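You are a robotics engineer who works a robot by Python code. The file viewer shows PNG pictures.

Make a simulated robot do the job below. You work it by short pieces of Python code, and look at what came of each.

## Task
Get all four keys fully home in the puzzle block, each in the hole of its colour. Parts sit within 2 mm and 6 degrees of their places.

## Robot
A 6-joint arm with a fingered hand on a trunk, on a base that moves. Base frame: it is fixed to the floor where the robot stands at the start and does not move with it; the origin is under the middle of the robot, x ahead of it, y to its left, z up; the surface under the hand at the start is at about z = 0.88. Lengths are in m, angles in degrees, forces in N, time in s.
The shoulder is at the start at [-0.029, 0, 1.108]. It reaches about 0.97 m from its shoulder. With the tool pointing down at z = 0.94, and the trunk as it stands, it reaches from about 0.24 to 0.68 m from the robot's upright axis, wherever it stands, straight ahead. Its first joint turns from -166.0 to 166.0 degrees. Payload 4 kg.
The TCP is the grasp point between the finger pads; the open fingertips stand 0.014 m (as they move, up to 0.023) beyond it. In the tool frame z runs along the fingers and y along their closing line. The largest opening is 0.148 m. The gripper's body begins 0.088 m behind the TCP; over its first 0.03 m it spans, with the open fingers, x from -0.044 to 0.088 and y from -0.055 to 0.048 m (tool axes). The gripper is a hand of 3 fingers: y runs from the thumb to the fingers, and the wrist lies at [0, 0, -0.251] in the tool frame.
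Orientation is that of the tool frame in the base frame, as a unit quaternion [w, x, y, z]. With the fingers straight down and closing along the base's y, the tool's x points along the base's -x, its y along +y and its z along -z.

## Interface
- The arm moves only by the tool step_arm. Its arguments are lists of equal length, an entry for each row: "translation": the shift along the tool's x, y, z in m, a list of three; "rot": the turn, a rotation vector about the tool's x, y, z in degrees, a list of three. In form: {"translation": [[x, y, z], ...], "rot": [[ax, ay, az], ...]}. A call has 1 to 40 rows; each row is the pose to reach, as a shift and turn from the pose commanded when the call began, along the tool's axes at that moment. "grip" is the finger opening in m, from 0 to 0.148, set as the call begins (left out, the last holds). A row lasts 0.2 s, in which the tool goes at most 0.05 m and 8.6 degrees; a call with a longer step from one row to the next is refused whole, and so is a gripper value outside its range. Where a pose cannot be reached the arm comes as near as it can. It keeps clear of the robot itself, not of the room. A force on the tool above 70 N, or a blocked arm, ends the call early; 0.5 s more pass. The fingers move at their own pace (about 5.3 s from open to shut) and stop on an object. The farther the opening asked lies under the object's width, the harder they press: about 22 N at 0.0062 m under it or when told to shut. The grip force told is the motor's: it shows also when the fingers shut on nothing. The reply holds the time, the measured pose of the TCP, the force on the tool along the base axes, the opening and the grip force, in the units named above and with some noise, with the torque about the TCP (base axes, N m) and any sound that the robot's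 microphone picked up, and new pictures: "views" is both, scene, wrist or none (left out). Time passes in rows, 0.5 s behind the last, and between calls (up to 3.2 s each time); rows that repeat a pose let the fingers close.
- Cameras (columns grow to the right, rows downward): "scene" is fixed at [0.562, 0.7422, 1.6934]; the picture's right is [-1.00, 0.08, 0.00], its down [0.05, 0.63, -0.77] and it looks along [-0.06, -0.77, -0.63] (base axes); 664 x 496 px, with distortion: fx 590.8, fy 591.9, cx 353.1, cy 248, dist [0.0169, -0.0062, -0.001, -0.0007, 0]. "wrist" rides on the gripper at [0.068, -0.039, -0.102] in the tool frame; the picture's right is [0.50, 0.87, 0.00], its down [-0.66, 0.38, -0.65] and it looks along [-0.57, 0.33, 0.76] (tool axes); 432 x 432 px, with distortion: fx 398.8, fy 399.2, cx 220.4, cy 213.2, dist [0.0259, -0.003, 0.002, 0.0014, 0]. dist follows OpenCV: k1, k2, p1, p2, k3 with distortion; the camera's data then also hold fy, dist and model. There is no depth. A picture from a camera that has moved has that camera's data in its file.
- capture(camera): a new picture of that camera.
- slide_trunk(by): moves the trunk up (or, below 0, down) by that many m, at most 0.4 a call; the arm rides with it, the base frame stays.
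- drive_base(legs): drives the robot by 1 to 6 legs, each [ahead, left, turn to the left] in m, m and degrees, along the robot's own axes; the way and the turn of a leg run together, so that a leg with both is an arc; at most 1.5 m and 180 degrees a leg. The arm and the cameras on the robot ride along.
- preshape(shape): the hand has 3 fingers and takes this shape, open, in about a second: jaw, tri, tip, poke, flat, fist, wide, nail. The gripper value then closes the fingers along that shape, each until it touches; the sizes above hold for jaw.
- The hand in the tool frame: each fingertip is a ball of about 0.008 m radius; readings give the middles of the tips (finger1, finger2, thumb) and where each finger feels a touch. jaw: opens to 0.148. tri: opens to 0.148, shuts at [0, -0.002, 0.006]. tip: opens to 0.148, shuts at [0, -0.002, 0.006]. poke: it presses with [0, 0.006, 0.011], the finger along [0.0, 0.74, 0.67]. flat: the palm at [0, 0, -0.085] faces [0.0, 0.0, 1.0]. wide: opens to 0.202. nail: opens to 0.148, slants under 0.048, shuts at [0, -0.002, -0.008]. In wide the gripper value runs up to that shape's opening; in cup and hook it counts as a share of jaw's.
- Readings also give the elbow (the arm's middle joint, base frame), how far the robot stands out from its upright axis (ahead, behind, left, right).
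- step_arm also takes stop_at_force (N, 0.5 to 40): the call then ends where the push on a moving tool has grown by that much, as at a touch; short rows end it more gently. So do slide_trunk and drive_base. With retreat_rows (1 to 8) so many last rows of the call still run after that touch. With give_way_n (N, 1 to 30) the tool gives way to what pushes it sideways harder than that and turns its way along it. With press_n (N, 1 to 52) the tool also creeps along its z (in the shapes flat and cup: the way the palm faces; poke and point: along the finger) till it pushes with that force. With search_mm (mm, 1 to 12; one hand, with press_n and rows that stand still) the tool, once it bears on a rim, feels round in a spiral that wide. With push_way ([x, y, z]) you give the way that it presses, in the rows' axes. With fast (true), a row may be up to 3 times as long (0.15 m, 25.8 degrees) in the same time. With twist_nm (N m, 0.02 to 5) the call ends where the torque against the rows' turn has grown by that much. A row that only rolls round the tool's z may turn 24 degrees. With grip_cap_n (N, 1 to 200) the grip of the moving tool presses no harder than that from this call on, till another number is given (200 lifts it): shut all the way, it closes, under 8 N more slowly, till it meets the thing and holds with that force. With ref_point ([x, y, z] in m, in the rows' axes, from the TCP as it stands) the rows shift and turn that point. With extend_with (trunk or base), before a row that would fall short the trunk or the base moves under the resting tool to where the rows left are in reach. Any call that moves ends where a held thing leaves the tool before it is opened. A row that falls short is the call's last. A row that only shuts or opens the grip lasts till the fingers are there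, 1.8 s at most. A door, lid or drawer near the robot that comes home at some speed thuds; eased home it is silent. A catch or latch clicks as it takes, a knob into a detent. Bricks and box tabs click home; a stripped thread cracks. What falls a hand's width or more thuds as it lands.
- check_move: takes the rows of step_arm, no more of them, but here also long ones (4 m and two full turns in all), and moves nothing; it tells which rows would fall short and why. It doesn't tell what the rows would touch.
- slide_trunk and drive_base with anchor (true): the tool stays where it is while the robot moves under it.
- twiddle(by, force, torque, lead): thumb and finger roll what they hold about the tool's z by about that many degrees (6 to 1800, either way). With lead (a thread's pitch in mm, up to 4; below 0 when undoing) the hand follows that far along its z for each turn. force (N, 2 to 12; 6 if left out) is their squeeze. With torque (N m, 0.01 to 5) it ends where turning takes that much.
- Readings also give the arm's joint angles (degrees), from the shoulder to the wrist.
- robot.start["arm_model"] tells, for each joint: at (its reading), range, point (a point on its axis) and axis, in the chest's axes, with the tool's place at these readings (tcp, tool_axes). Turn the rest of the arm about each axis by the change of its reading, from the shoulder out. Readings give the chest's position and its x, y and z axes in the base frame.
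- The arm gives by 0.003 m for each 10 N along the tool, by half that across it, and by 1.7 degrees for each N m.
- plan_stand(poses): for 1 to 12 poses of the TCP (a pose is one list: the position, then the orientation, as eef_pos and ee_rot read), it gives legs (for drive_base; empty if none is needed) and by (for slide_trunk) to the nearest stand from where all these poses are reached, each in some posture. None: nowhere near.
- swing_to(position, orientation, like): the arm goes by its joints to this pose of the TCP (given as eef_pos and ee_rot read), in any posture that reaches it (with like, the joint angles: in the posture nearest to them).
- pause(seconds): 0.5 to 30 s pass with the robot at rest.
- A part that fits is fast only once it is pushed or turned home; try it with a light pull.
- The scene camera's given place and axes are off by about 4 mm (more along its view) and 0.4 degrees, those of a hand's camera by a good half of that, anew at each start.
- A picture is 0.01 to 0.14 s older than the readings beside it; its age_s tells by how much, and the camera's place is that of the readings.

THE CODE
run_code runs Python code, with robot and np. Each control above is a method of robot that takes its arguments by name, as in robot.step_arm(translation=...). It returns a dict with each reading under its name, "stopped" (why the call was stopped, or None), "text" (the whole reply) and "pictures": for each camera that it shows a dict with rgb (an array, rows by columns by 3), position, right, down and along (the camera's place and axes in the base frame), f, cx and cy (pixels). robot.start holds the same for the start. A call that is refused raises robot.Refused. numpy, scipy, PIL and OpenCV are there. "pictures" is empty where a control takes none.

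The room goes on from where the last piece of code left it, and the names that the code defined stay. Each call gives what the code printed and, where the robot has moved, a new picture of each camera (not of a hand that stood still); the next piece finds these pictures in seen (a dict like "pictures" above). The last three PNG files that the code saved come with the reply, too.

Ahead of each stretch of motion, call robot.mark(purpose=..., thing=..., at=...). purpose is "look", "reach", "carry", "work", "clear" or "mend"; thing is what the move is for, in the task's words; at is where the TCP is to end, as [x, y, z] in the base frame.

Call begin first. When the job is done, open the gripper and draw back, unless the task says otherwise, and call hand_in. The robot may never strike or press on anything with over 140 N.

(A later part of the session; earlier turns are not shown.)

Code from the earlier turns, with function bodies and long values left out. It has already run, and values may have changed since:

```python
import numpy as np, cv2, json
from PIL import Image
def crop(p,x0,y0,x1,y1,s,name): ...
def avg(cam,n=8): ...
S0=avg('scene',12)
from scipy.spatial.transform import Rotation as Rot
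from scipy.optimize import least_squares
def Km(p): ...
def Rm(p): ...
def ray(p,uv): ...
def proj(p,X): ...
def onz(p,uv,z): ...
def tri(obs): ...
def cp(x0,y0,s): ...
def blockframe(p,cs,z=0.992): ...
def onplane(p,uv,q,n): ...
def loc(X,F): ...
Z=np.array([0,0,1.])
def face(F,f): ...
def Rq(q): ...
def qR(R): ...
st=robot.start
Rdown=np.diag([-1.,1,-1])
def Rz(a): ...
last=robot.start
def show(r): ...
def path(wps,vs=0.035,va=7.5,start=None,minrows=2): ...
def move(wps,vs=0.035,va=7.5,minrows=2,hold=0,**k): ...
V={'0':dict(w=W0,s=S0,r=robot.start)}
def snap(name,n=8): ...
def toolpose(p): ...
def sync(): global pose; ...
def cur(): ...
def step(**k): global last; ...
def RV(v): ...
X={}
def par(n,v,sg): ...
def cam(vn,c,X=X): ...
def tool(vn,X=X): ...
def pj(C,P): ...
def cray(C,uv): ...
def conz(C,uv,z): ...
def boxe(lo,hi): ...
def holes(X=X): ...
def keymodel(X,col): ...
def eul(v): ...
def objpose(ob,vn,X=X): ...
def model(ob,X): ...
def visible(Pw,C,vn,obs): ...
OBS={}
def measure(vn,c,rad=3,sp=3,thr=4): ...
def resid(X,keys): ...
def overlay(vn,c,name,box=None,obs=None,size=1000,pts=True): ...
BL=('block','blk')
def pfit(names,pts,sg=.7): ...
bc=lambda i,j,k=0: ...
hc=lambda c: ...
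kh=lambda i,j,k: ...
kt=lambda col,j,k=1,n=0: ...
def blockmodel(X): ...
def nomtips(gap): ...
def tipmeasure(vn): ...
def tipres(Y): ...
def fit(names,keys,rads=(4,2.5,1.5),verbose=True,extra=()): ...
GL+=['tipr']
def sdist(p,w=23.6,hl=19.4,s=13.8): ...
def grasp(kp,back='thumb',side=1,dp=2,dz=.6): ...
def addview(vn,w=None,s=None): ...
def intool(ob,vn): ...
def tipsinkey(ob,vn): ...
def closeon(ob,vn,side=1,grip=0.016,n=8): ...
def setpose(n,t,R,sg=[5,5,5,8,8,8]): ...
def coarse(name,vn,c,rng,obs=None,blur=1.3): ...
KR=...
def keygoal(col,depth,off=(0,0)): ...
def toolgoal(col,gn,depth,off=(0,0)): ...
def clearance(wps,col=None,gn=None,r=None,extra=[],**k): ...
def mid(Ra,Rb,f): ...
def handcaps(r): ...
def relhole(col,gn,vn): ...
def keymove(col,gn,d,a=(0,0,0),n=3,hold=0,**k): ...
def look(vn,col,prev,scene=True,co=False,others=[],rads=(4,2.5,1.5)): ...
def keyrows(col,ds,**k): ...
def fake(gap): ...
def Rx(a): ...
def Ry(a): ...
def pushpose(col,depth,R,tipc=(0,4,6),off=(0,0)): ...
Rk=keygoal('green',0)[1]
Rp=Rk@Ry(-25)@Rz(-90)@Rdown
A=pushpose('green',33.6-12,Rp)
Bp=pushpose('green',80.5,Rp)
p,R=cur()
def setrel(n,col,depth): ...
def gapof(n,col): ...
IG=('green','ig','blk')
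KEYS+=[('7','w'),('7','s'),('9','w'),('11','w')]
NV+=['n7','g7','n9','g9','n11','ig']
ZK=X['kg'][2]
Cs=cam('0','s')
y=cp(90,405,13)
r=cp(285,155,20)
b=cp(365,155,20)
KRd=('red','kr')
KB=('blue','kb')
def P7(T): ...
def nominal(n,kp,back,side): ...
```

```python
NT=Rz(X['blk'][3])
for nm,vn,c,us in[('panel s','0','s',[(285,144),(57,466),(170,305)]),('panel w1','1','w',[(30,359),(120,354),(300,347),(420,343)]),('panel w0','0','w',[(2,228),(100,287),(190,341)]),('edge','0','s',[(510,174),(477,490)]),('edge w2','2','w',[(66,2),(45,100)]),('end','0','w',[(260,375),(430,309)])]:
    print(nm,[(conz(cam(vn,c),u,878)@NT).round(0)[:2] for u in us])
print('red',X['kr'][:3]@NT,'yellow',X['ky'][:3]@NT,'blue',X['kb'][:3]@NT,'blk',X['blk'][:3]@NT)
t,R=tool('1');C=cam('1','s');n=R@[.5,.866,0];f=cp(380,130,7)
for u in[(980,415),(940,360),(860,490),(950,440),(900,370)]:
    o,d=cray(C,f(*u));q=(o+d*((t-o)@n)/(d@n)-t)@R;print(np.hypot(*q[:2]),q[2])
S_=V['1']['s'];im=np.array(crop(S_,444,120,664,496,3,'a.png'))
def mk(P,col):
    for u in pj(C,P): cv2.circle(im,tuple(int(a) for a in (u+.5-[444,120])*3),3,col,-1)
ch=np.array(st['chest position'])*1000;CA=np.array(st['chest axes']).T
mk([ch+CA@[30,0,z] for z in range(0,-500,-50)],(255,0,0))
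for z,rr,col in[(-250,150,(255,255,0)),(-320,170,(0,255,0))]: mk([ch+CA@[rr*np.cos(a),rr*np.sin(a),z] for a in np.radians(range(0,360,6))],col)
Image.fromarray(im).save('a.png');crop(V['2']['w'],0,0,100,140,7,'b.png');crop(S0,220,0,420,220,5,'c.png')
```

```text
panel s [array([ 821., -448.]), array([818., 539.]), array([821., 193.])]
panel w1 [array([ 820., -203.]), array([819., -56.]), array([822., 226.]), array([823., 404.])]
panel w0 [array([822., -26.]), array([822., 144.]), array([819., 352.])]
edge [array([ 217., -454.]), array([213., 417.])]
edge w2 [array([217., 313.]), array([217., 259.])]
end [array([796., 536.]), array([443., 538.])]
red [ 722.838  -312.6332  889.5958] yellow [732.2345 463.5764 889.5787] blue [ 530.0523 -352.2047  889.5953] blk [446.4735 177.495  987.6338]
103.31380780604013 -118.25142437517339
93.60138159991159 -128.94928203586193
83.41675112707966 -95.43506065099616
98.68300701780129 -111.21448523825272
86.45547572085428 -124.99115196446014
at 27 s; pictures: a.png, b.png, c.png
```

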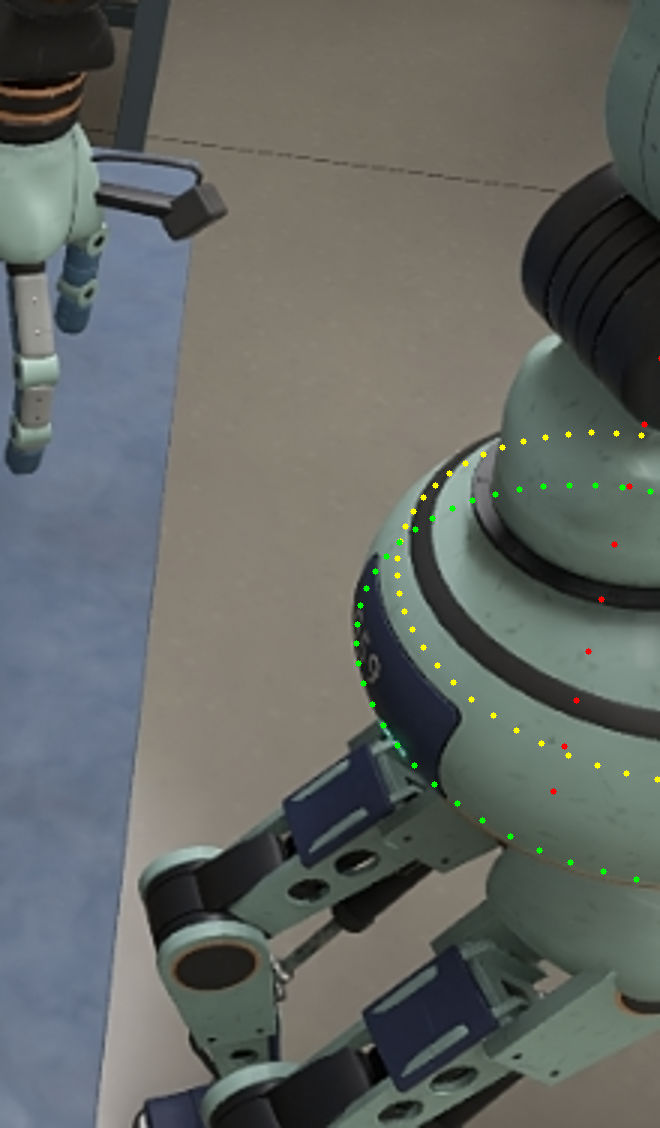

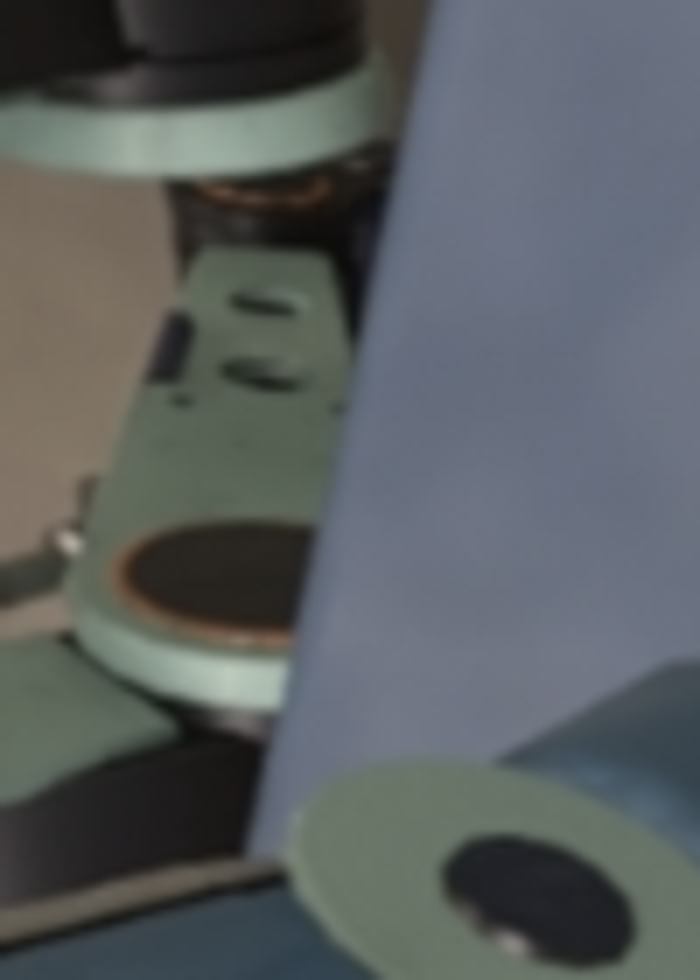

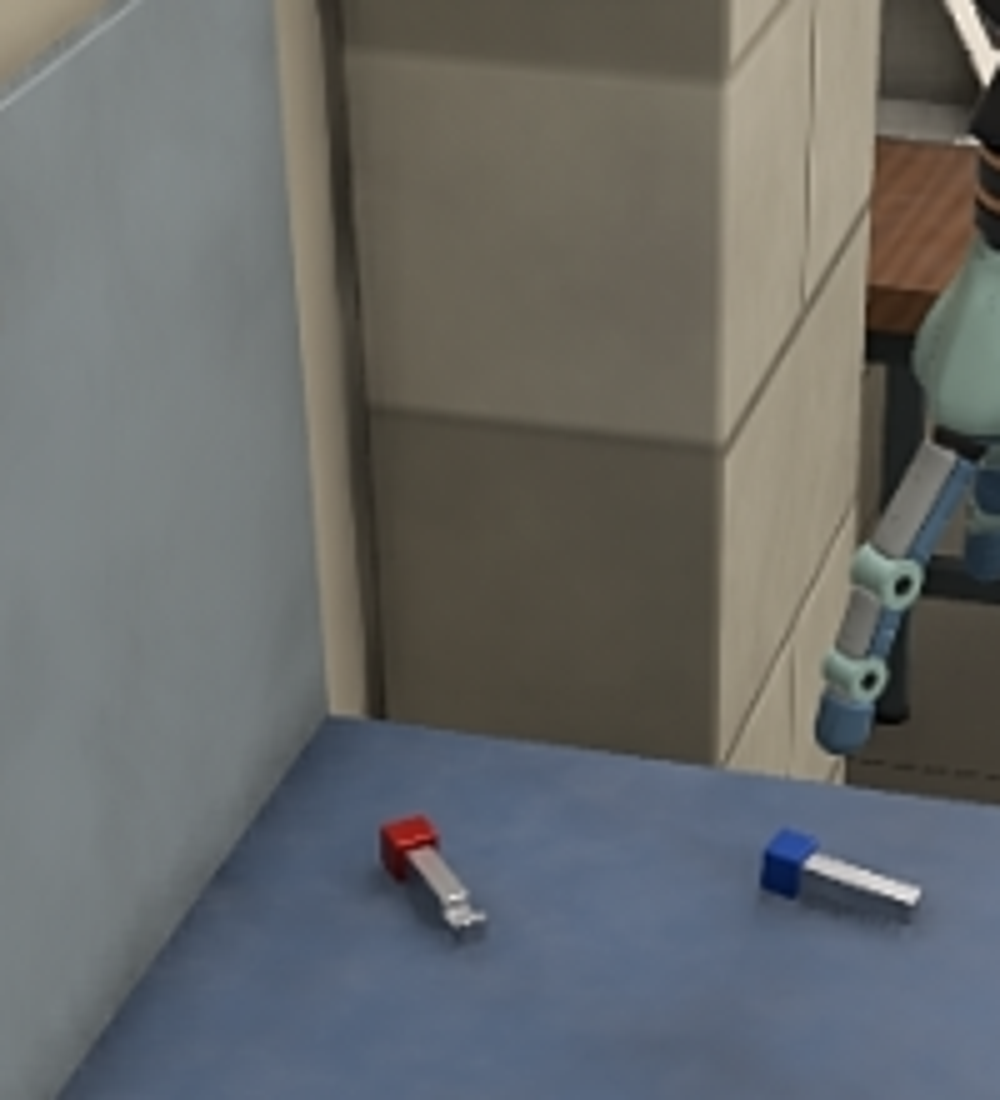

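```python
AM=robot.start['arm_model'];JR=np.array(AM['range']);JI=[0,1,3,4,5,6]
def chestof(r): return np.array(r['chest position']),np.array(r['chest axes']).T
def chestat(n,t,h):
    c,A=chestof(st);return NT@[n,t,0]+Rz(h)@c,Rz(h)@A
def fk(q,ch,pts=False):
    T=np.eye(4);Ps=[]
    for i in range(7):
        pt=np.array(AM['point'][i]);Ps.append(ch[0]+ch[1]@(T[:3,:3]@pt+T[:3,3]))
        if i==2: continue
        R=RV(np.array(AM['axis'][i])*(q[i]-AM['at'][i]));A=np.eye(4);A[:3,:3]=R;A[:3,3]=pt-R@pt;T=T@A
    if pts: return np.array(Ps)
    return ch[0]+ch[1]@(T[:3,:3]@AM['tcp']+T[:3,3]),ch[1]@T[:3,:3]@np.array(AM['tool_axes']).T
def ik(T,q0,ch):
    q0=np.array(q0,float)
    def f(x):
        q=q0.copy();q[JI]+=x;p,R=fk(q,ch);return np.r_[(p-T[0])*1000,Rot.from_matrix(R@T[1].T).as_rotvec(degrees=True)*4,x*.01]
    so=least_squares(f,np.zeros(6),method='lm');q=q0.copy();q[JI]+=so.x;return q,np.linalg.norm(so.fun[:6])
def sim(wps,start,q,ch,ev=4):
    rows=path(wps,start=start);p0,R0=start;Q=[];E=[]
    for d,a in zip(rows['translation'],rows['rot']):
        q,e=ik((p0+R0@d,R0@RV(a)),q,ch);Q.append(q);E.append(e)
    Q=np.array(Q);print('rows',len(Q),'err',round(max(E),1),'margin',np.minimum(Q-JR[:,0],JR[:,1]-Q).min(0)[JI].round(0),'maxstep',np.abs(np.diff(Q,axis=0)).max().round(0),'end',Q[-1][JI].round(0),'wrist nt',fk(Q[-1],ch,True)[5]@NT);return Q[-1]
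def grasp(kp,back='thumb',side=1,dp=2,dz=.6,roll=0):
    v=X[kp];Rk=eul(v[3:]);Rk2=eul([v[3],v[4]-dp,roll])
    R=Rk2@Rz({'thumb':-90,'f1':30,'f2':150}[back]+15*side)@Rdown
    c=v[:3]+Rk@[-7.8,-.8*side,dz]
    return (c-6*R[:,2])/1000,R
def nominal(n,kp,*a,**k):
    G=grasp(kp,*a,**k);v=X[kp];setpose(n,(v[:3]-G[0]*1000)@G[1],G[1].T@eul(v[3:]));return G
CAMP=np.array([Rz(-30)@[rho,l,z] for rho,z in[(103,-118),(93,-130),(85,-95)] for l in(-12,12)])
def panelgap(T): return 821-((T[0]*1000+CAMP@T[1].T)@NT)[:,0].max()
print(fk(last['joint angles'],chestof(last))[0],last['eef_pos'])
Gr=nominal('nr','kr','f1',-1,dp=-7,roll=-2.5);print('panel',panelgap(Gr))
cA=chestat(.10,-.02,-19.7);cB=chestat(.10,.21,-19.7);cC=chestat(.0,.0,-19.7)
q,e=ik(Gr,[20,60,0,40,0,70,100],cA);print('red grasp',q,e)
U=(Gr[0]+NT@[-.2,.1,.18],Gr[1]);q=sim([U],Gr,q,cA)
U2=(U[0]+NT@[0,.23,0],U[1]);T1=toolgoal('red','nr',-15);T2=toolgoal('red','nr',35)
q=sim([(T1[0]+[0,0,.12],T1[1]),T1],U2,q,cB);q=sim([T2],T1,q,cB)
for back,side in[('thumb',1),('f1',-1)]:
    Gy=nominal('ny','ky',back,side,dp=8);print(back,panelgap(Gy))
    Uy=(Gy[0]+NT@[-.15,-.05,.16],Gy[1]);q2=sim([(T1[0]+[0,0,.12],T1[1]),Uy,Gy],T1,q,cB);q2=sim([Uy],Gy,q2,cB)
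    Y1=toolgoal('yellow','ny',-15);q2=sim([Y1,toolgoal('yellow','ny',20)],(Uy[0]+NT@[-.1,-.21,0],Uy[1]),q2,cC)
    for back,side in[('thumb',1),('f1',-1)]:
        Gb=nominal('nb','kb',back,side);print('  blue',back);q3=sim([(Gb[0]+[0,0,.1],Gb[1]),Gb],Y1,q2,cC);B1=toolgoal('blue','nb',-15);sim([(B1[0]+[0,0,.1],B1[1]),B1],Gb,q3,cC)
```

```text
[ 0.4513 -0.0542  0.9499] [0.4518, -0.0555, 0.9498]
panel 11.26192439954741
red grasp [24.1219 52.8213  0.     55.5129  1.439  52.8615 98.6248] 0.0021156449410752944
rows 10 err 0.0 margin [140.  68.  42. 162.  64.  73.] maxstep 8.0 end [ 24.   7. 105.   2.  49.  98.] wrist nt [ 0.4863 -0.1898  1.3224]
rows 24 err 0.0 margin [ 116.   64.   -8.   84.   10. -178.] maxstep 29.0 end [-38.  50. 125. -45.  95. 350.] wrist nt [0.3484 0.4475 0.9387]
rows 3 err 0.0 margin [ 127.   68.   24.  115.   16. -176.] maxstep 4.0 end [-34.  50. 118. -49.  99. 344.] wrist nt [0.3984 0.4475 0.9387]
thumb 171.08965045819082
rows 26 err 0.0 margin [ 124.   62.   16.  119.   10. -178.] maxstep 8.0 end [-21.  56.  47.  -3.  67. 348.] wrist nt [0.7156 0.4568 1.1474]
rows 8 err 0.0 margin [ 141.   65.   50.  160.   50. -178.] maxstep 8.0 end [-23.  19.  89.  -4.  62. 350.] wrist nt [0.5656 0.4068 1.3074]
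rows 25 err 0.0 margin [ 115.   91.    6.   24.   34. -178.] maxstep 8.0 end [ -40.   27.  141. -140.   81.  337.] wrist nt [0.2074 0.2004 1.0613]
  blue thumb
rows 26 err 0.0 margin [ 127.   68.   -0. -190.   41. -330.] maxstep 22.0 end [  33.   50.   62. -353.   58.  501.] wrist nt [ 0.5243 -0.3502  1.1472]
rows 32 err 0.0 margin [ 129.   71.   51. -203.   42. -332.] maxstep 7.0 end [ -34.   31.   83. -367.   60.  473.] wrist nt [0.4546 0.3141 1.2305]
  blue f1
rows 26 err 0.0 margin [ 125.   68.   -2. -190.   41. -239.] maxstep 17.0 end [  33.   50.   62. -353.   58.  411.] wrist nt [ 0.524  -0.3517  1.1472]
rows 33 err 0.0 margin [ 129.   71.   52. -203.   42. -242.] maxstep 6.0 end [ -34.   31.   83. -367.   60.  383.] wrist nt [0.4561 0.3142 1.2305]
f1 125.76414132552895
rows 25 err 0.0 margin [ 121.   62.   15.  119.   10. -177.] maxstep 8.0 end [-21.  56.  47.  -3.  67. 258.] wrist nt [0.715  0.4583 1.1474]
rows 8 err 0.0 margin [141.  65.  50. 160.  50. -88.] maxstep 8.0 end [-23.  19.  89.  -4.  62. 260.] wrist nt [0.565  0.4083 1.3074]
rows 25 err 0.0 margin [115.  91.   5.  24.  34. -88.] maxstep 8.0 end [ -40.   27.  141. -140.   81.  247.] wrist nt [0.2074 0.1989 1.0613]
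  blue thumb
rows 26 err 0.1 margin [126.  68.   2.  10.  40. -92.] maxstep 68.0 end [ 33.  50.  62.   7.  58. 141.] wrist nt [ 0.5243 -0.3502  1.1472]
rows 32 err 0.0 margin [129.  71.  51. 157.  42.  28.] maxstep 7.0 end [-34.  31.  83.  -7.  60. 113.] wrist nt [0.4546 0.3141 1.2305]
  blue f1
rows 26 err 0.0 margin [ 127.   68.   -0. -190.   41. -239.] maxstep 22.0 end [  33.   50.   62. -353.   58.  411.] wrist nt [ 0.524  -0.3517  1.1472]
rows 33 err 0.0 margin [ 129.   71.   52. -203.   42. -242.] maxstep 6.0 end [ -34.   31.   83. -367.   60.  383.] wrist nt [0.4561 0.3142 1.2305]
at 27 s; pictures: none, as the robot has not moved
```

```python
p,R=cur();Rk=keygoal('green',0)[1]
T=(p+Rk@[-.06,.01,.05],mid(R,Rz(-25)@Rdown,.7))
robot.mark(purpose='clear',thing='green key',at=T[0].tolist())
move([(p+Rk@[-.02,0,.002],R),T],vs=.02,va=5,grip=0.05)
snap('12');addview('12',[IG,BL]);setrel('ig','green',X['Lgreen'][0]);fit(['n12'],[('12','w')],rads=(5,3),verbose=False);fit(['ig','n12'],[('12','w')],rads=(2,1.5));print('gap',gapof('ig','green'))
overlay('12','w','a.png');crop(V['12']['w'],200,100,432,332,4,'b.png')
```

```text
time_s: 28.4
eef_pos: [0.4222, -0.1056, 0.9984]
ee_rot: [0.011, 0.203, 0.977, 0.065]
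contact_force: [0.3, -0.4, 0.3]
wrist_torque: [0.0, 0.0, -0.01]
finger_gap: 0.0507
grasp_force: 0.1
shape: jaw
fingertips: [[0.0278, 0.0176, 0.0067], [-0.0294, 0.0171, 0.0058], [0.0001, -0.0324, 0.0057]]
joint angles: [18.3, 13.4, 0.0, 109.1, 13.3, 49.8, -93.2]
joints allow a turn about the tool's z of: [260.0, -80.0]
robot x, y, heading: [-0.0016, -0.0014, -0.1]
settled [ 0.421  -0.1068  0.9976]
ig [ -2.35 -45.52 -43.96  90.09  -0.02  -0.11] +- [0.25 0.31 0.33 0.46 0.36 0.46]
n12 [-0.1   0.44  0.06 -0.06  0.01  0.09] +- [0.32 0.22 0.18 0.08 0.11 0.1 ]
{('12', 'w'): (168, 0.13)}
gap 0.6423454752129985
at 28 s; pictures: scene, wrist, a.png, b.png
```

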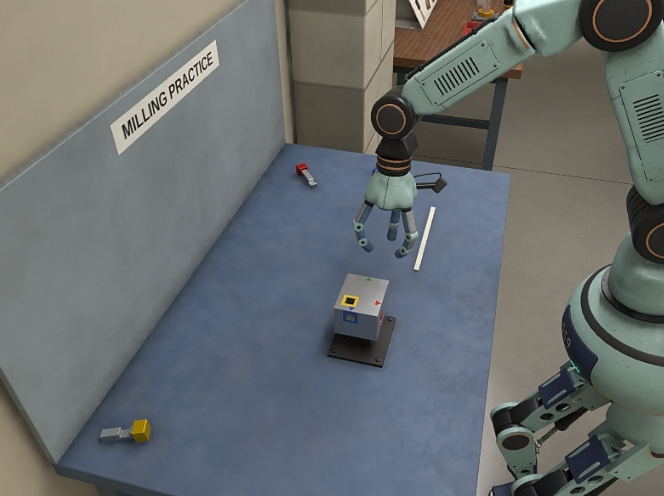

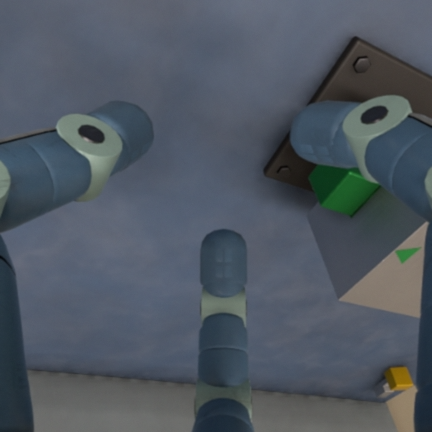

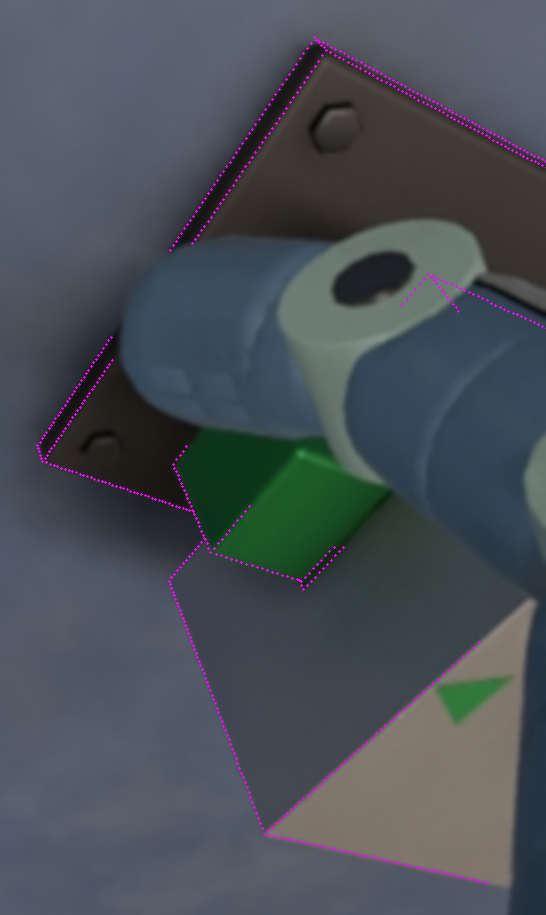

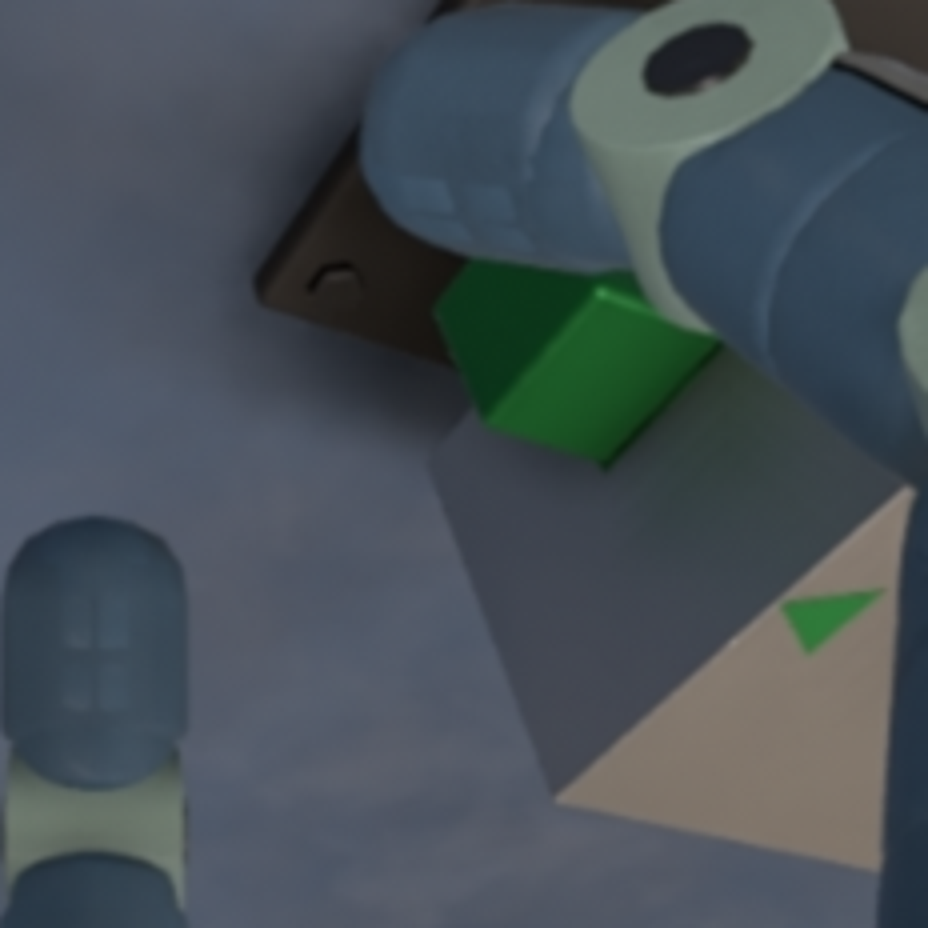

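```python
def drive(legs,**k):
    global last
    last=robot.drive_base(legs=legs,**k);print(last['text']);sync();print('settled',pose[0],'base nt',np.r_[last['robot x, y, heading'][:2],0]@NT)
robot.mark(purpose='reach',thing='red key',at=Gr[0].tolist())
drive([[0.096,-0.037,-19.6]])
snap('13');addview('13',[KRd,KB]);overlay('13','w','a.png',box=[0,0,432,432]) if False else None
def tipsover(vn,name,hw=60):
    t,R=tool(vn);C=cam(vn,'s');c=pj(C,t)[0].astype(int);box=[c[0]-hw,c[1]-hw-10,c[0]+hw,c[1]+hw-10];im=np.array(crop(C['p'],*box,8,name))
    for a,b,_ in handcaps(V[vn]['r'])[:9]:
        u=(pj(C,[t+R@a,t+R@b])+.5-box[:2])*8;cv2.line(im,tuple(map(int,u[0])),tuple(map(int,u[1])),(255,0,255),1)
    Image.fromarray(im).save(name)
tipsover('13','a.png');crop(V['13']['w'],0,0,432,432,2,'b.png')
```

```text
time_s: 30.2
eef_pos: [0.4452, -0.2948, 0.9983]
ee_rot: [0.02, 0.368, 0.928, 0.063]
contact_force: [-0.1, -0.5, 0.2]
wrist_torque: [0.0, 0.03, 0.01]
finger_gap: 0.0499
grasp_force: 0.0
shape: jaw
fingertips: [[0.0291, 0.0169, 0.0066], [-0.0287, 0.0172, 0.0059], [0.0001, -0.0324, 0.0057]]
joint angles: [18.3, 13.4, 0.0, 109.1, 13.4, 49.9, -93.3]
elbow: [0.2056, -0.1361, 1.4412]
trunk travel left (down, up): [-0.26, 0.057]
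robot x, y, heading: [0.0853, -0.0518, -19.7]
stands out: [0.491, 0.287, 0.357, 0.26]
chest position: [0.0313, -0.0333, 1.1129]
chest axes: [[0.9306, -0.3352, -0.1473], [0.3389, 0.9408, 0.0002], [0.1385, -0.0501, 0.9891]]
settled [ 0.4453 -0.2953  0.9971] base nt [ 0.0978 -0.0201  0.    ]
at 30 s; pictures: scene, wrist, a.png, b.png
```

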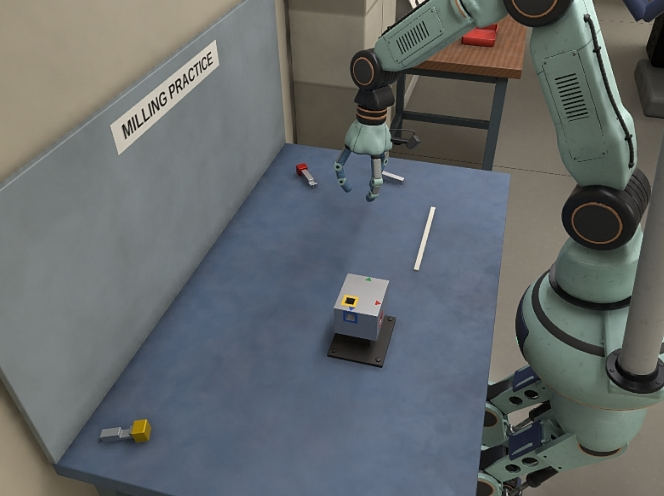

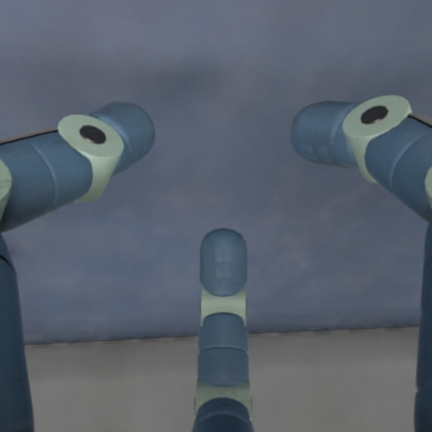

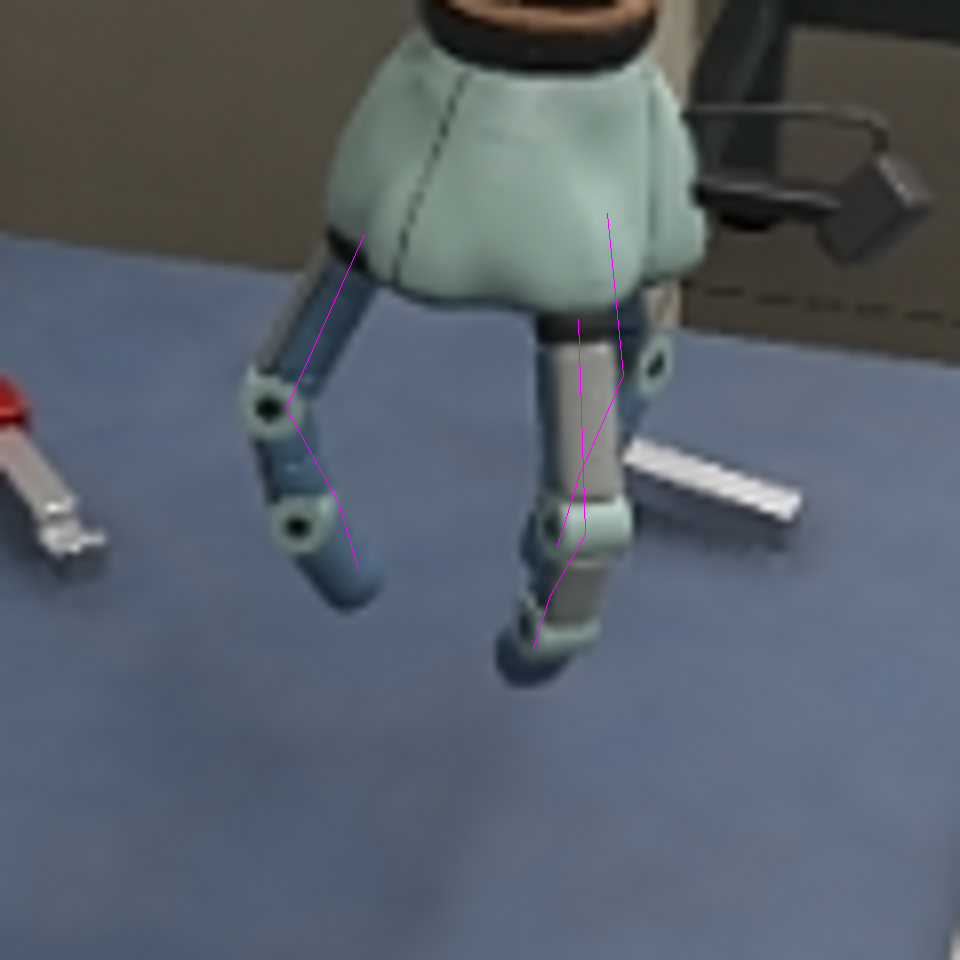

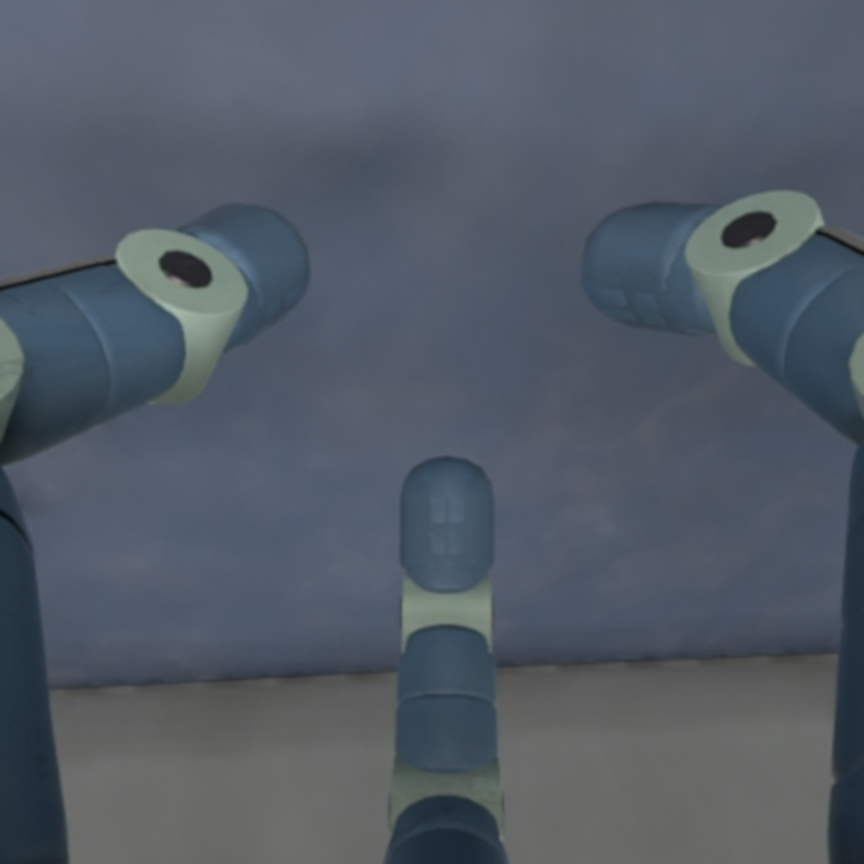

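```python
print('panel now',[(conz(cam('13','w'),u,878)@NT).round(0)[:2] for u in[(30,344),(190,336),(260,332.5),(410,327)]])
def handcaps(r):
    C=[]
    for tp in np.array(r['fingertips'])*1000:
        rr=np.hypot(*tp[:2]);a=np.radians(30+120*round((np.degrees(np.arctan2(tp[1],tp[0]))-30)/120));u=np.array([np.cos(a),np.sin(a),0]);sl=np.radians(np.interp(rr,[8,19,33,68,82],[32,30,26,5,-5]))
        j=tp+20*(np.sin(sl)*u-np.cos(sl)*Z);k=np.interp(rr,[8,19,30,38,82],[39,48,54,58,67])*u+np.interp(rr,[8,19,38,82],[-33,-35,-38,-45])*Z;b=39*u-88*Z
        C+=[(tp,j,9.4),(j,k,10),(k,b,10)]
    return C+[(-125*Z,-260*Z,50),(np.array([76,-44,-115.]),np.array([30,-17,-125.]),14)]
def jpath(qs,ch=None,vs=.04,va=7.8):
    ch=ch or chestof(last);p0,R0=cur();q0,_=ik((p0,R0),last['joint angles'],ch);qs=np.array([q0]+list(qs))
    from scipy.interpolate import PchipInterpolator
    def seglen(Q):
        F=[fk(q,ch) for q in Q];return np.array([max(np.linalg.norm(b[0]-a[0])/vs,np.degrees(Rot.from_matrix(a[1].T@b[1]).magnitude())/va,np.abs(Q[i+1]-Q[i]).max()/10) for i,(a,b) in enumerate(zip(F,F[1:]))])
    t=np.r_[0,np.cumsum([seglen(np.linspace(a,b,12)).sum() for a,b in zip(qs,qs[1:])])];f=PchipInterpolator(t,qs);tt=np.linspace(0,t[-1],200);s=np.r_[0,np.cumsum(seglen(f(tt)))]
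    n=int(np.ceil(s[-1]+1.6));wv=np.minimum(1,np.minimum(np.arange(n)+1,n-np.arange(n))/2.5);Q=f(np.interp(np.cumsum(wv)/wv.sum()*s[-1],s,tt));F=[fk(q,ch) for q in Q]
    print('rows',n,'joint margin',np.minimum(Q-JR[:,0],JR[:,1]-Q).min(0)[JI].round(0))
    return dict(translation=[((p-p0)@R0).tolist() for p,R in F],rot=[Rot.from_matrix(R0.T@R).as_rotvec(degrees=True).tolist() for p,R in F]),F
ch=chestof(last)
Pr=(Gr[0]+NT@[-.022,.005,.06],Gr[1]);qP,e=ik(Pr,[20,50,0,60,0,55,100],ch);print(qP,e)
rows,F=jpath([qP]);print('panel',min(panelgap(T) for T in F),'minz',min(T[0][2] for T in F));clearance(F)
c=robot.check_move(**rows)['text'];print(c)
if c.startswith('every row'):
    step(**rows);snap('14');addview('14',[KRd,KB]);overlay('14','w','a.png',box=[0,0,432,432]);tipsover('14','b.png')
```

```text
panel now [array([ 824., -272.]), array([ 824., -114.]), array([823., -38.]), array([823., 138.])]
[24.5678 44.3715  0.     61.9318  1.6059 54.8677 98.0411] 0.0003224351341524524
rows 26 joint margin [139.  74.  38. 151.  60.  74.]
panel 33.26275078109393 minz 0.9566284420721811
clear hand/key/table min [216.6  99.   58. ] at [0.   0.   0.99] end [434.7  99.   58. ]
would fall short: row 25, 26 (row 25: joint 6 at its end (1 is at the shoulder); short by 0.003 m and 92.0 degrees; another posture of the arm reaches the last pose; with extend_with the robot looks for a place from which the rows are in reach)
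fingertips at the last pose, as now bent (base frame): [[0.563, -0.565, 0.958], [0.529, -0.521, 0.947], [0.586, -0.512, 0.952]]
at 30 s; pictures: scene, wrist
```

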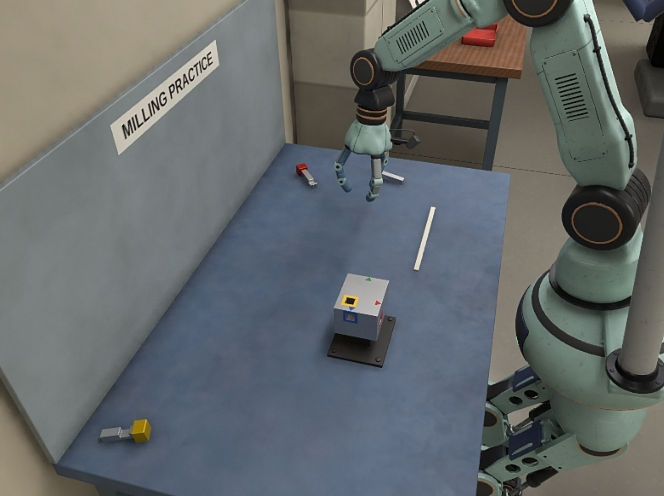

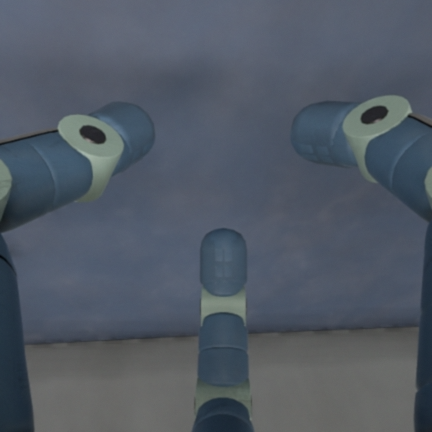

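```python
def unwrap(rows):
    prev=np.zeros(3);out=[]
    for a in rows['rot']:
        a=np.array(a);n=np.linalg.norm(a)
        if n>1e-6:
            b=a*(n-360)/n
            if np.linalg.norm(b-prev)<np.linalg.norm(a-prev):a=b
        out.append(a.tolist());prev=a
    return dict(translation=rows['translation'],rot=out)
rows=unwrap(rows)
c=robot.check_move(**rows)['text'];print(c)
if c.startswith('every row'):
    step(**rows);snap('14');addview('14',[KRd,KB]);overlay('14','w','a.png',box=[0,0,432,432]);tipsover('14','b.png')
```

```text
every row is in reach
fingertips at the last pose, as now bent (base frame): [[0.563, -0.565, 0.958], [0.529, -0.521, 0.947], [0.586, -0.512, 0.952]]
time_s: 35.8
eef_pos: [0.5589, -0.5307, 0.9593]
ee_rot: [0.05, 0.892, -0.442, 0.086]
contact_force: [-0.6, 0.5, 1.1]
wrist_torque: [-0.03, 0.01, 0.0]
finger_gap: 0.0499
grasp_force: 0.0
shape: jaw
fingertips: [[0.0281, 0.0166, 0.0059], [-0.0287, 0.0172, 0.0059], [0.0001, -0.0324, 0.0057]]
joint angles: [24.4, 44.6, 0.0, 61.2, 1.4, 55.3, 98.4]
joints allow a turn about the tool's z of: [70.0, -270.0]
robot x, y, heading: [0.0855, -0.0519, -19.7]
settled [ 0.5587 -0.5318  0.957 ]
at 36 s; pictures: scene, wrist, a.png, b.png
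```

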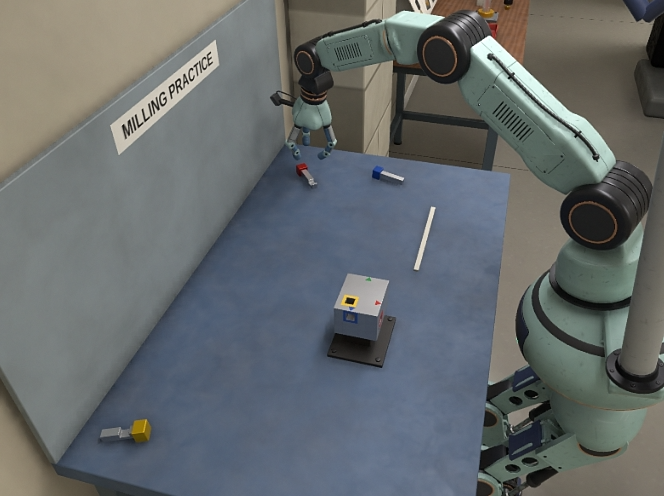

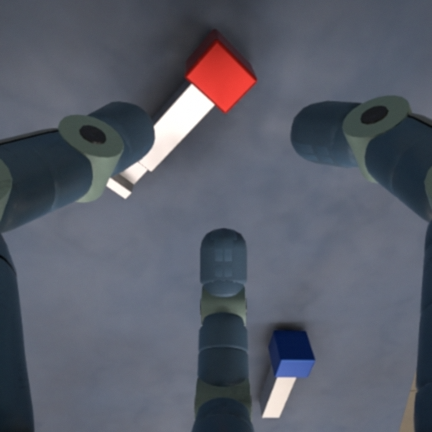

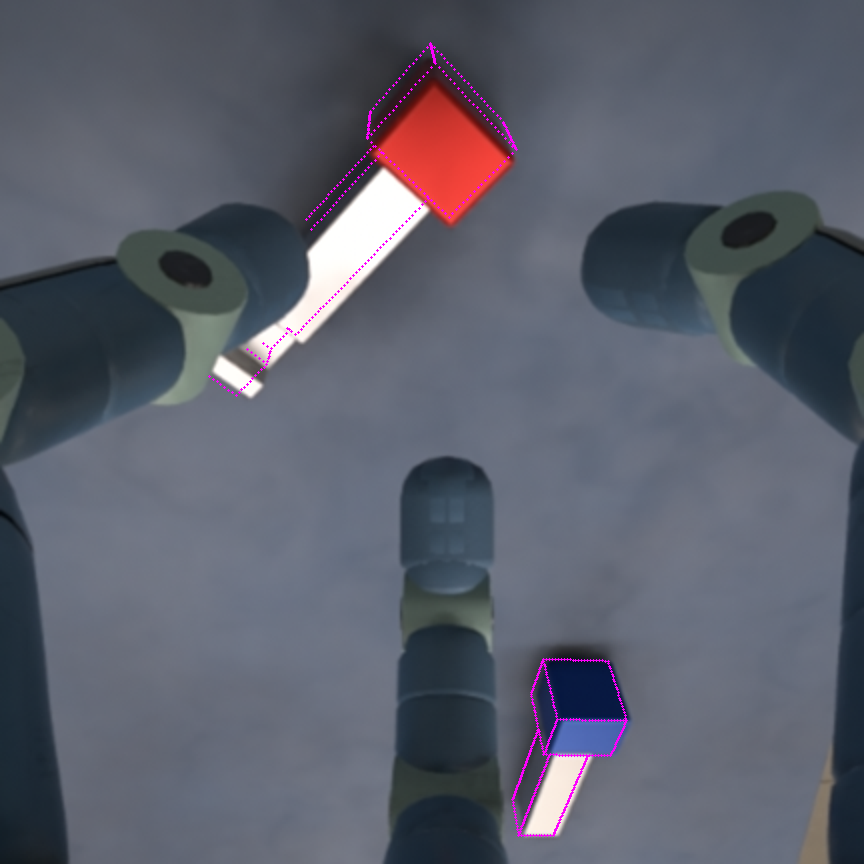

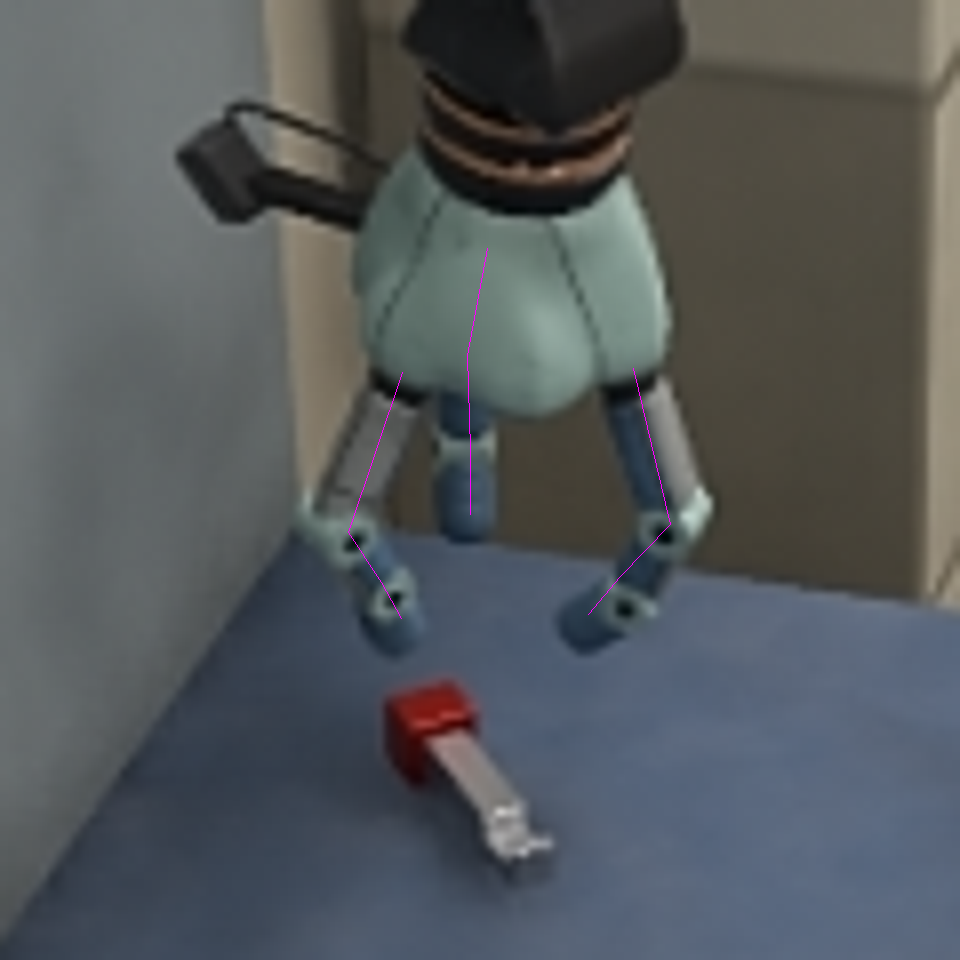

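```python
par('Lred',[65,45.5,60.5],1);v=X['kr'].copy();v[4]=4.6;par('kr',v,[6,6,1,5,.4,.2])
coarse('kr','14','w',[5,5,0,4,0,0],obs=[KRd]);fit(['kr','kb','Lred','Lblue'],[('14','w')],rads=(2.5,1.5,1.5));overlay('14','w','b.png',box=[80,10,280,210])
Gr=nominal('nr','kr','f1',-1,dp=-6,roll=-2.0);print(Gr[0],'panel',panelgap(Gr))
if panelgap(Gr)>8:
    robot.mark(purpose='reach',thing='red key',at=Gr[0].tolist())
    move([(Gr[0]+NT@[-.004,0,.028],Gr[1]),Gr],vs=.012,va=4,grip=0.044,hold=1);v=snap('15')
    addview('15',[KRd]);coarse('n15','15','w',[3,3,2,0,0,0]);fit(['kr','Lred','n14','n15'],[('14','w'),('15','w')],rads=(2.5,1.5));print(tipsinkey(KRd,'15'),tipsinkey(KRd,'15').mean(0))
    overlay('15','w','a.png',box=[0,0,432,432])
```

```text
coarse kr [-2.9  1.1  0.7]
kr [ 573.14 -536.98  889.49  113.45    4.43   -0.04] +- [0.13 0.07 0.58 0.13 0.24 0.19]
kb [ 379.09 -511.46  889.14  148.93    5.04   -0.04] +- [0.58 0.13 0.42 0.25 0.33 0.19]
Lred [66.26 46.11 61.07] +- [0.35 0.27 0.32]
Lblue [60.42 20.   30.  ] +- [0.86 4.   4.  ]
{('14', 'w'): (256, 0.24)}
[ 0.5749 -0.5435  0.8966] panel 12.101663863861631
time_s: 37.4
eef_pos: [0.5734, -0.5414, 0.8998]
ee_rot: [0.044, 0.897, -0.432, 0.079]
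contact_force: [0.3, 0.8, 3.9]
wrist_torque: [0.02, 0.06, 0.02]
finger_gap: 0.0432
grasp_force: 0.1
shape: jaw
fingertips: [[0.0259, 0.015, 0.0048], [-0.0252, 0.0151, 0.006], [-0.0004, -0.0295, 0.0058]]
touch: [-, [-0.0269, 0.0101, 0.015], -]
joint angles: [23.9, 52.9, 0.0, 54.8, 1.6, 54.4, 97.3]
joints allow a turn about the tool's z of: [70.0, -270.0]
robot x, y, heading: [0.0855, -0.0519, -19.7]
settled [ 0.5741 -0.5421  0.899 ]
coarse n15 [-0.2 -0.  -0.4]
kr [ 573.47 -537.28  889.38  113.35    4.67   -0.12] +- [0.41 0.31 0.48 0.13 0.2  0.16]
Lred [66.71 46.04 61.54] +- [0.28 0.21 0.25]
n14 [ 0.5  -0.09  0.48 -0.08 -0.01 -0.03] +- [0.45 0.32 0.39 0.13 0.09 0.08]
n15 [ 0.2  -0.24 -0.45  0.03  0.04  0.1 ] +- [0.41 0.31 0.41 0.13 0.14 0.11]
{('14', 'w'): (258, 0.22), ('15', 'w'): (262, 0.23)}
[[-34.7591   8.608    5.3045]
 [ 14.4653  21.9209  -0.0043]
 [  1.4733 -27.587    2.9344]] [-6.2735  0.9806  2.7449]
at 37 s; pictures: scene, wrist, b.png, a.png
```

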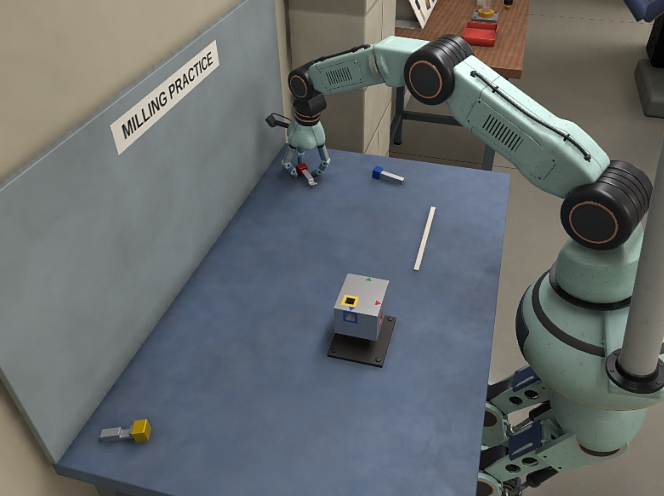

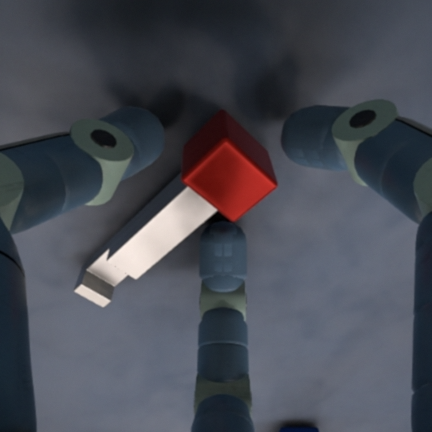

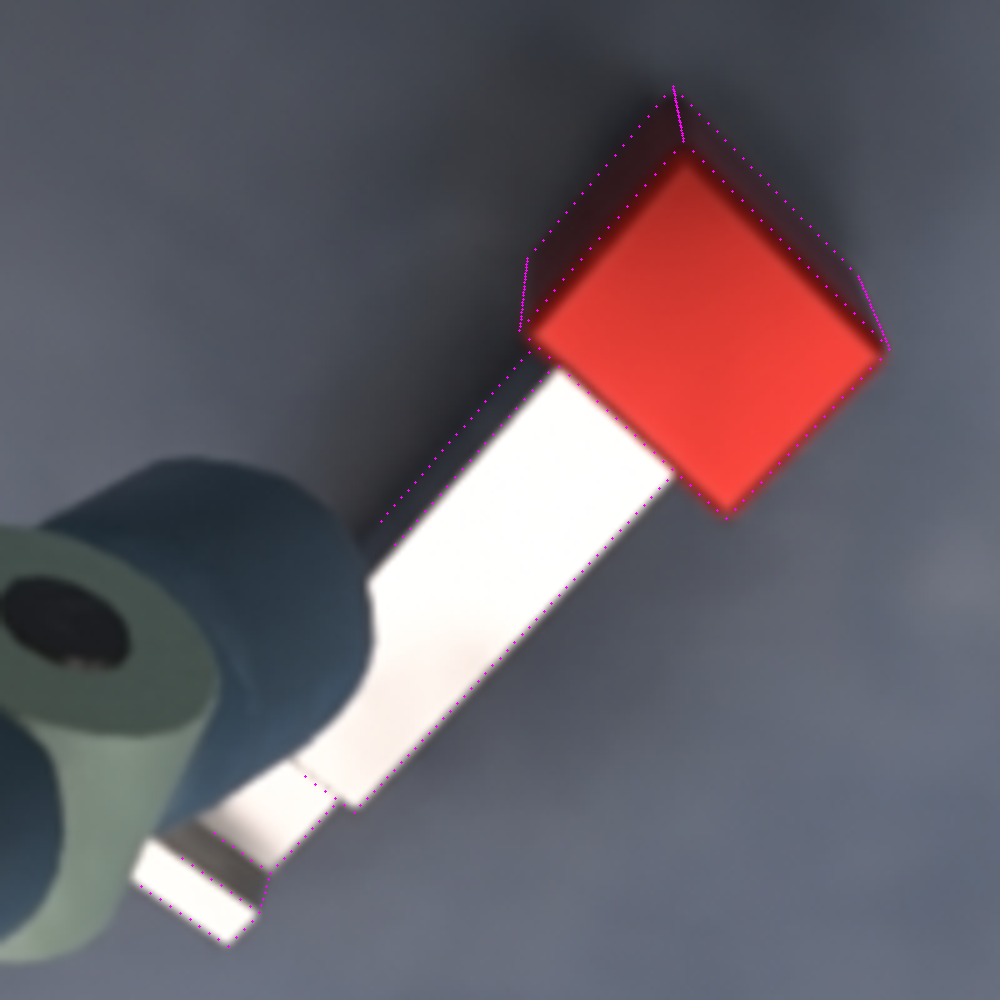

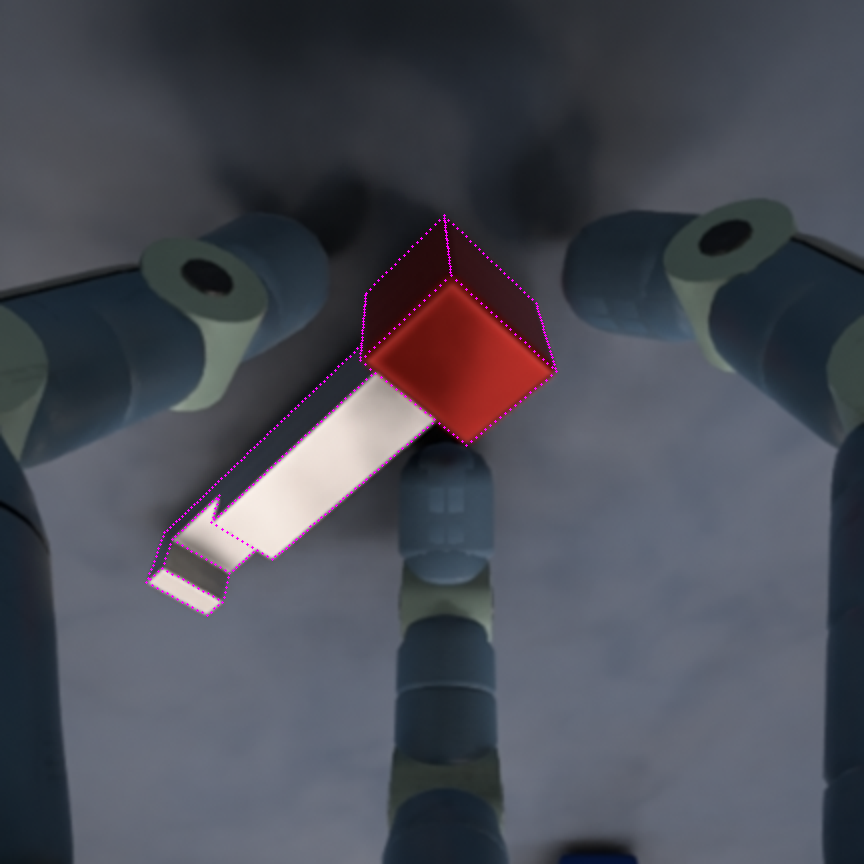

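```python
t,R=intool(KRd,'15');d=(R@[-1.3,0,0]+cur()[1].T@[0,0,1.5])/1000
step(translation=[d.tolist()]*3,rot=[[0,0,0]]*3,grip=0.016);snap('16')
setpose('g16',*intool(KRd,'15'));addview('16',[('red','g16','tool')]);coarse('g16','16','w',[4,4,3,3,3,2]);fit(['g16'],[('16','w')],rads=(2.5,1.5));print(tipsinkey(OBS['16','w'][0],'16'))
overlay('16','w','a.png',box=[0,0,432,432])
```

```text
time_s: 38.5
eef_pos: [0.5746, -0.5449, 0.899]
ee_rot: [0.044, 0.897, -0.432, 0.079]
contact_force: [0.1, -0.2, 0.1]
mean force: [-0.22, 0.29, 0.43]
wrist_torque: [0.01, -0.02, -0.03]
finger_gap: 0.0236
grasp_force: 21.8
shape: jaw
fingertips: [[0.0148, 0.0079, 0.0053], [-0.0154, 0.0094, 0.0043], [0.0001, -0.0166, 0.0052]]
touch: [[0.0116, 0.0071, 0.004], [-0.0136, 0.0065, 0.0051], [-0.0007, -0.0118, 0.0052]]
joint angles: [24.0, 53.2, 0.0, 54.1, 1.6, 54.7, 97.2]
joints allow a turn about the tool's z of: [70.0, -270.0]
robot x, y, heading: [0.0855, -0.052, -19.7]
settled [ 0.5749 -0.5447  0.8968]
coarse g16 [-3.6  2.9 -1.8  2.1 -0.8 -0.5]
g16 [  -8.89   -0.27    5.29 -163.08    4.22 -179.67] +- [0.19 0.09 0.22 0.09 0.13 0.3 ]
{('16', 'w'): (225, 0.21)}
[[-27.8488   2.1635   1.3356]
 [  4.8724  12.1283  -1.1394]
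 [ -2.8692 -21.272   -0.3728]]
at 38 s; pictures: scene, wrist, a.png
```

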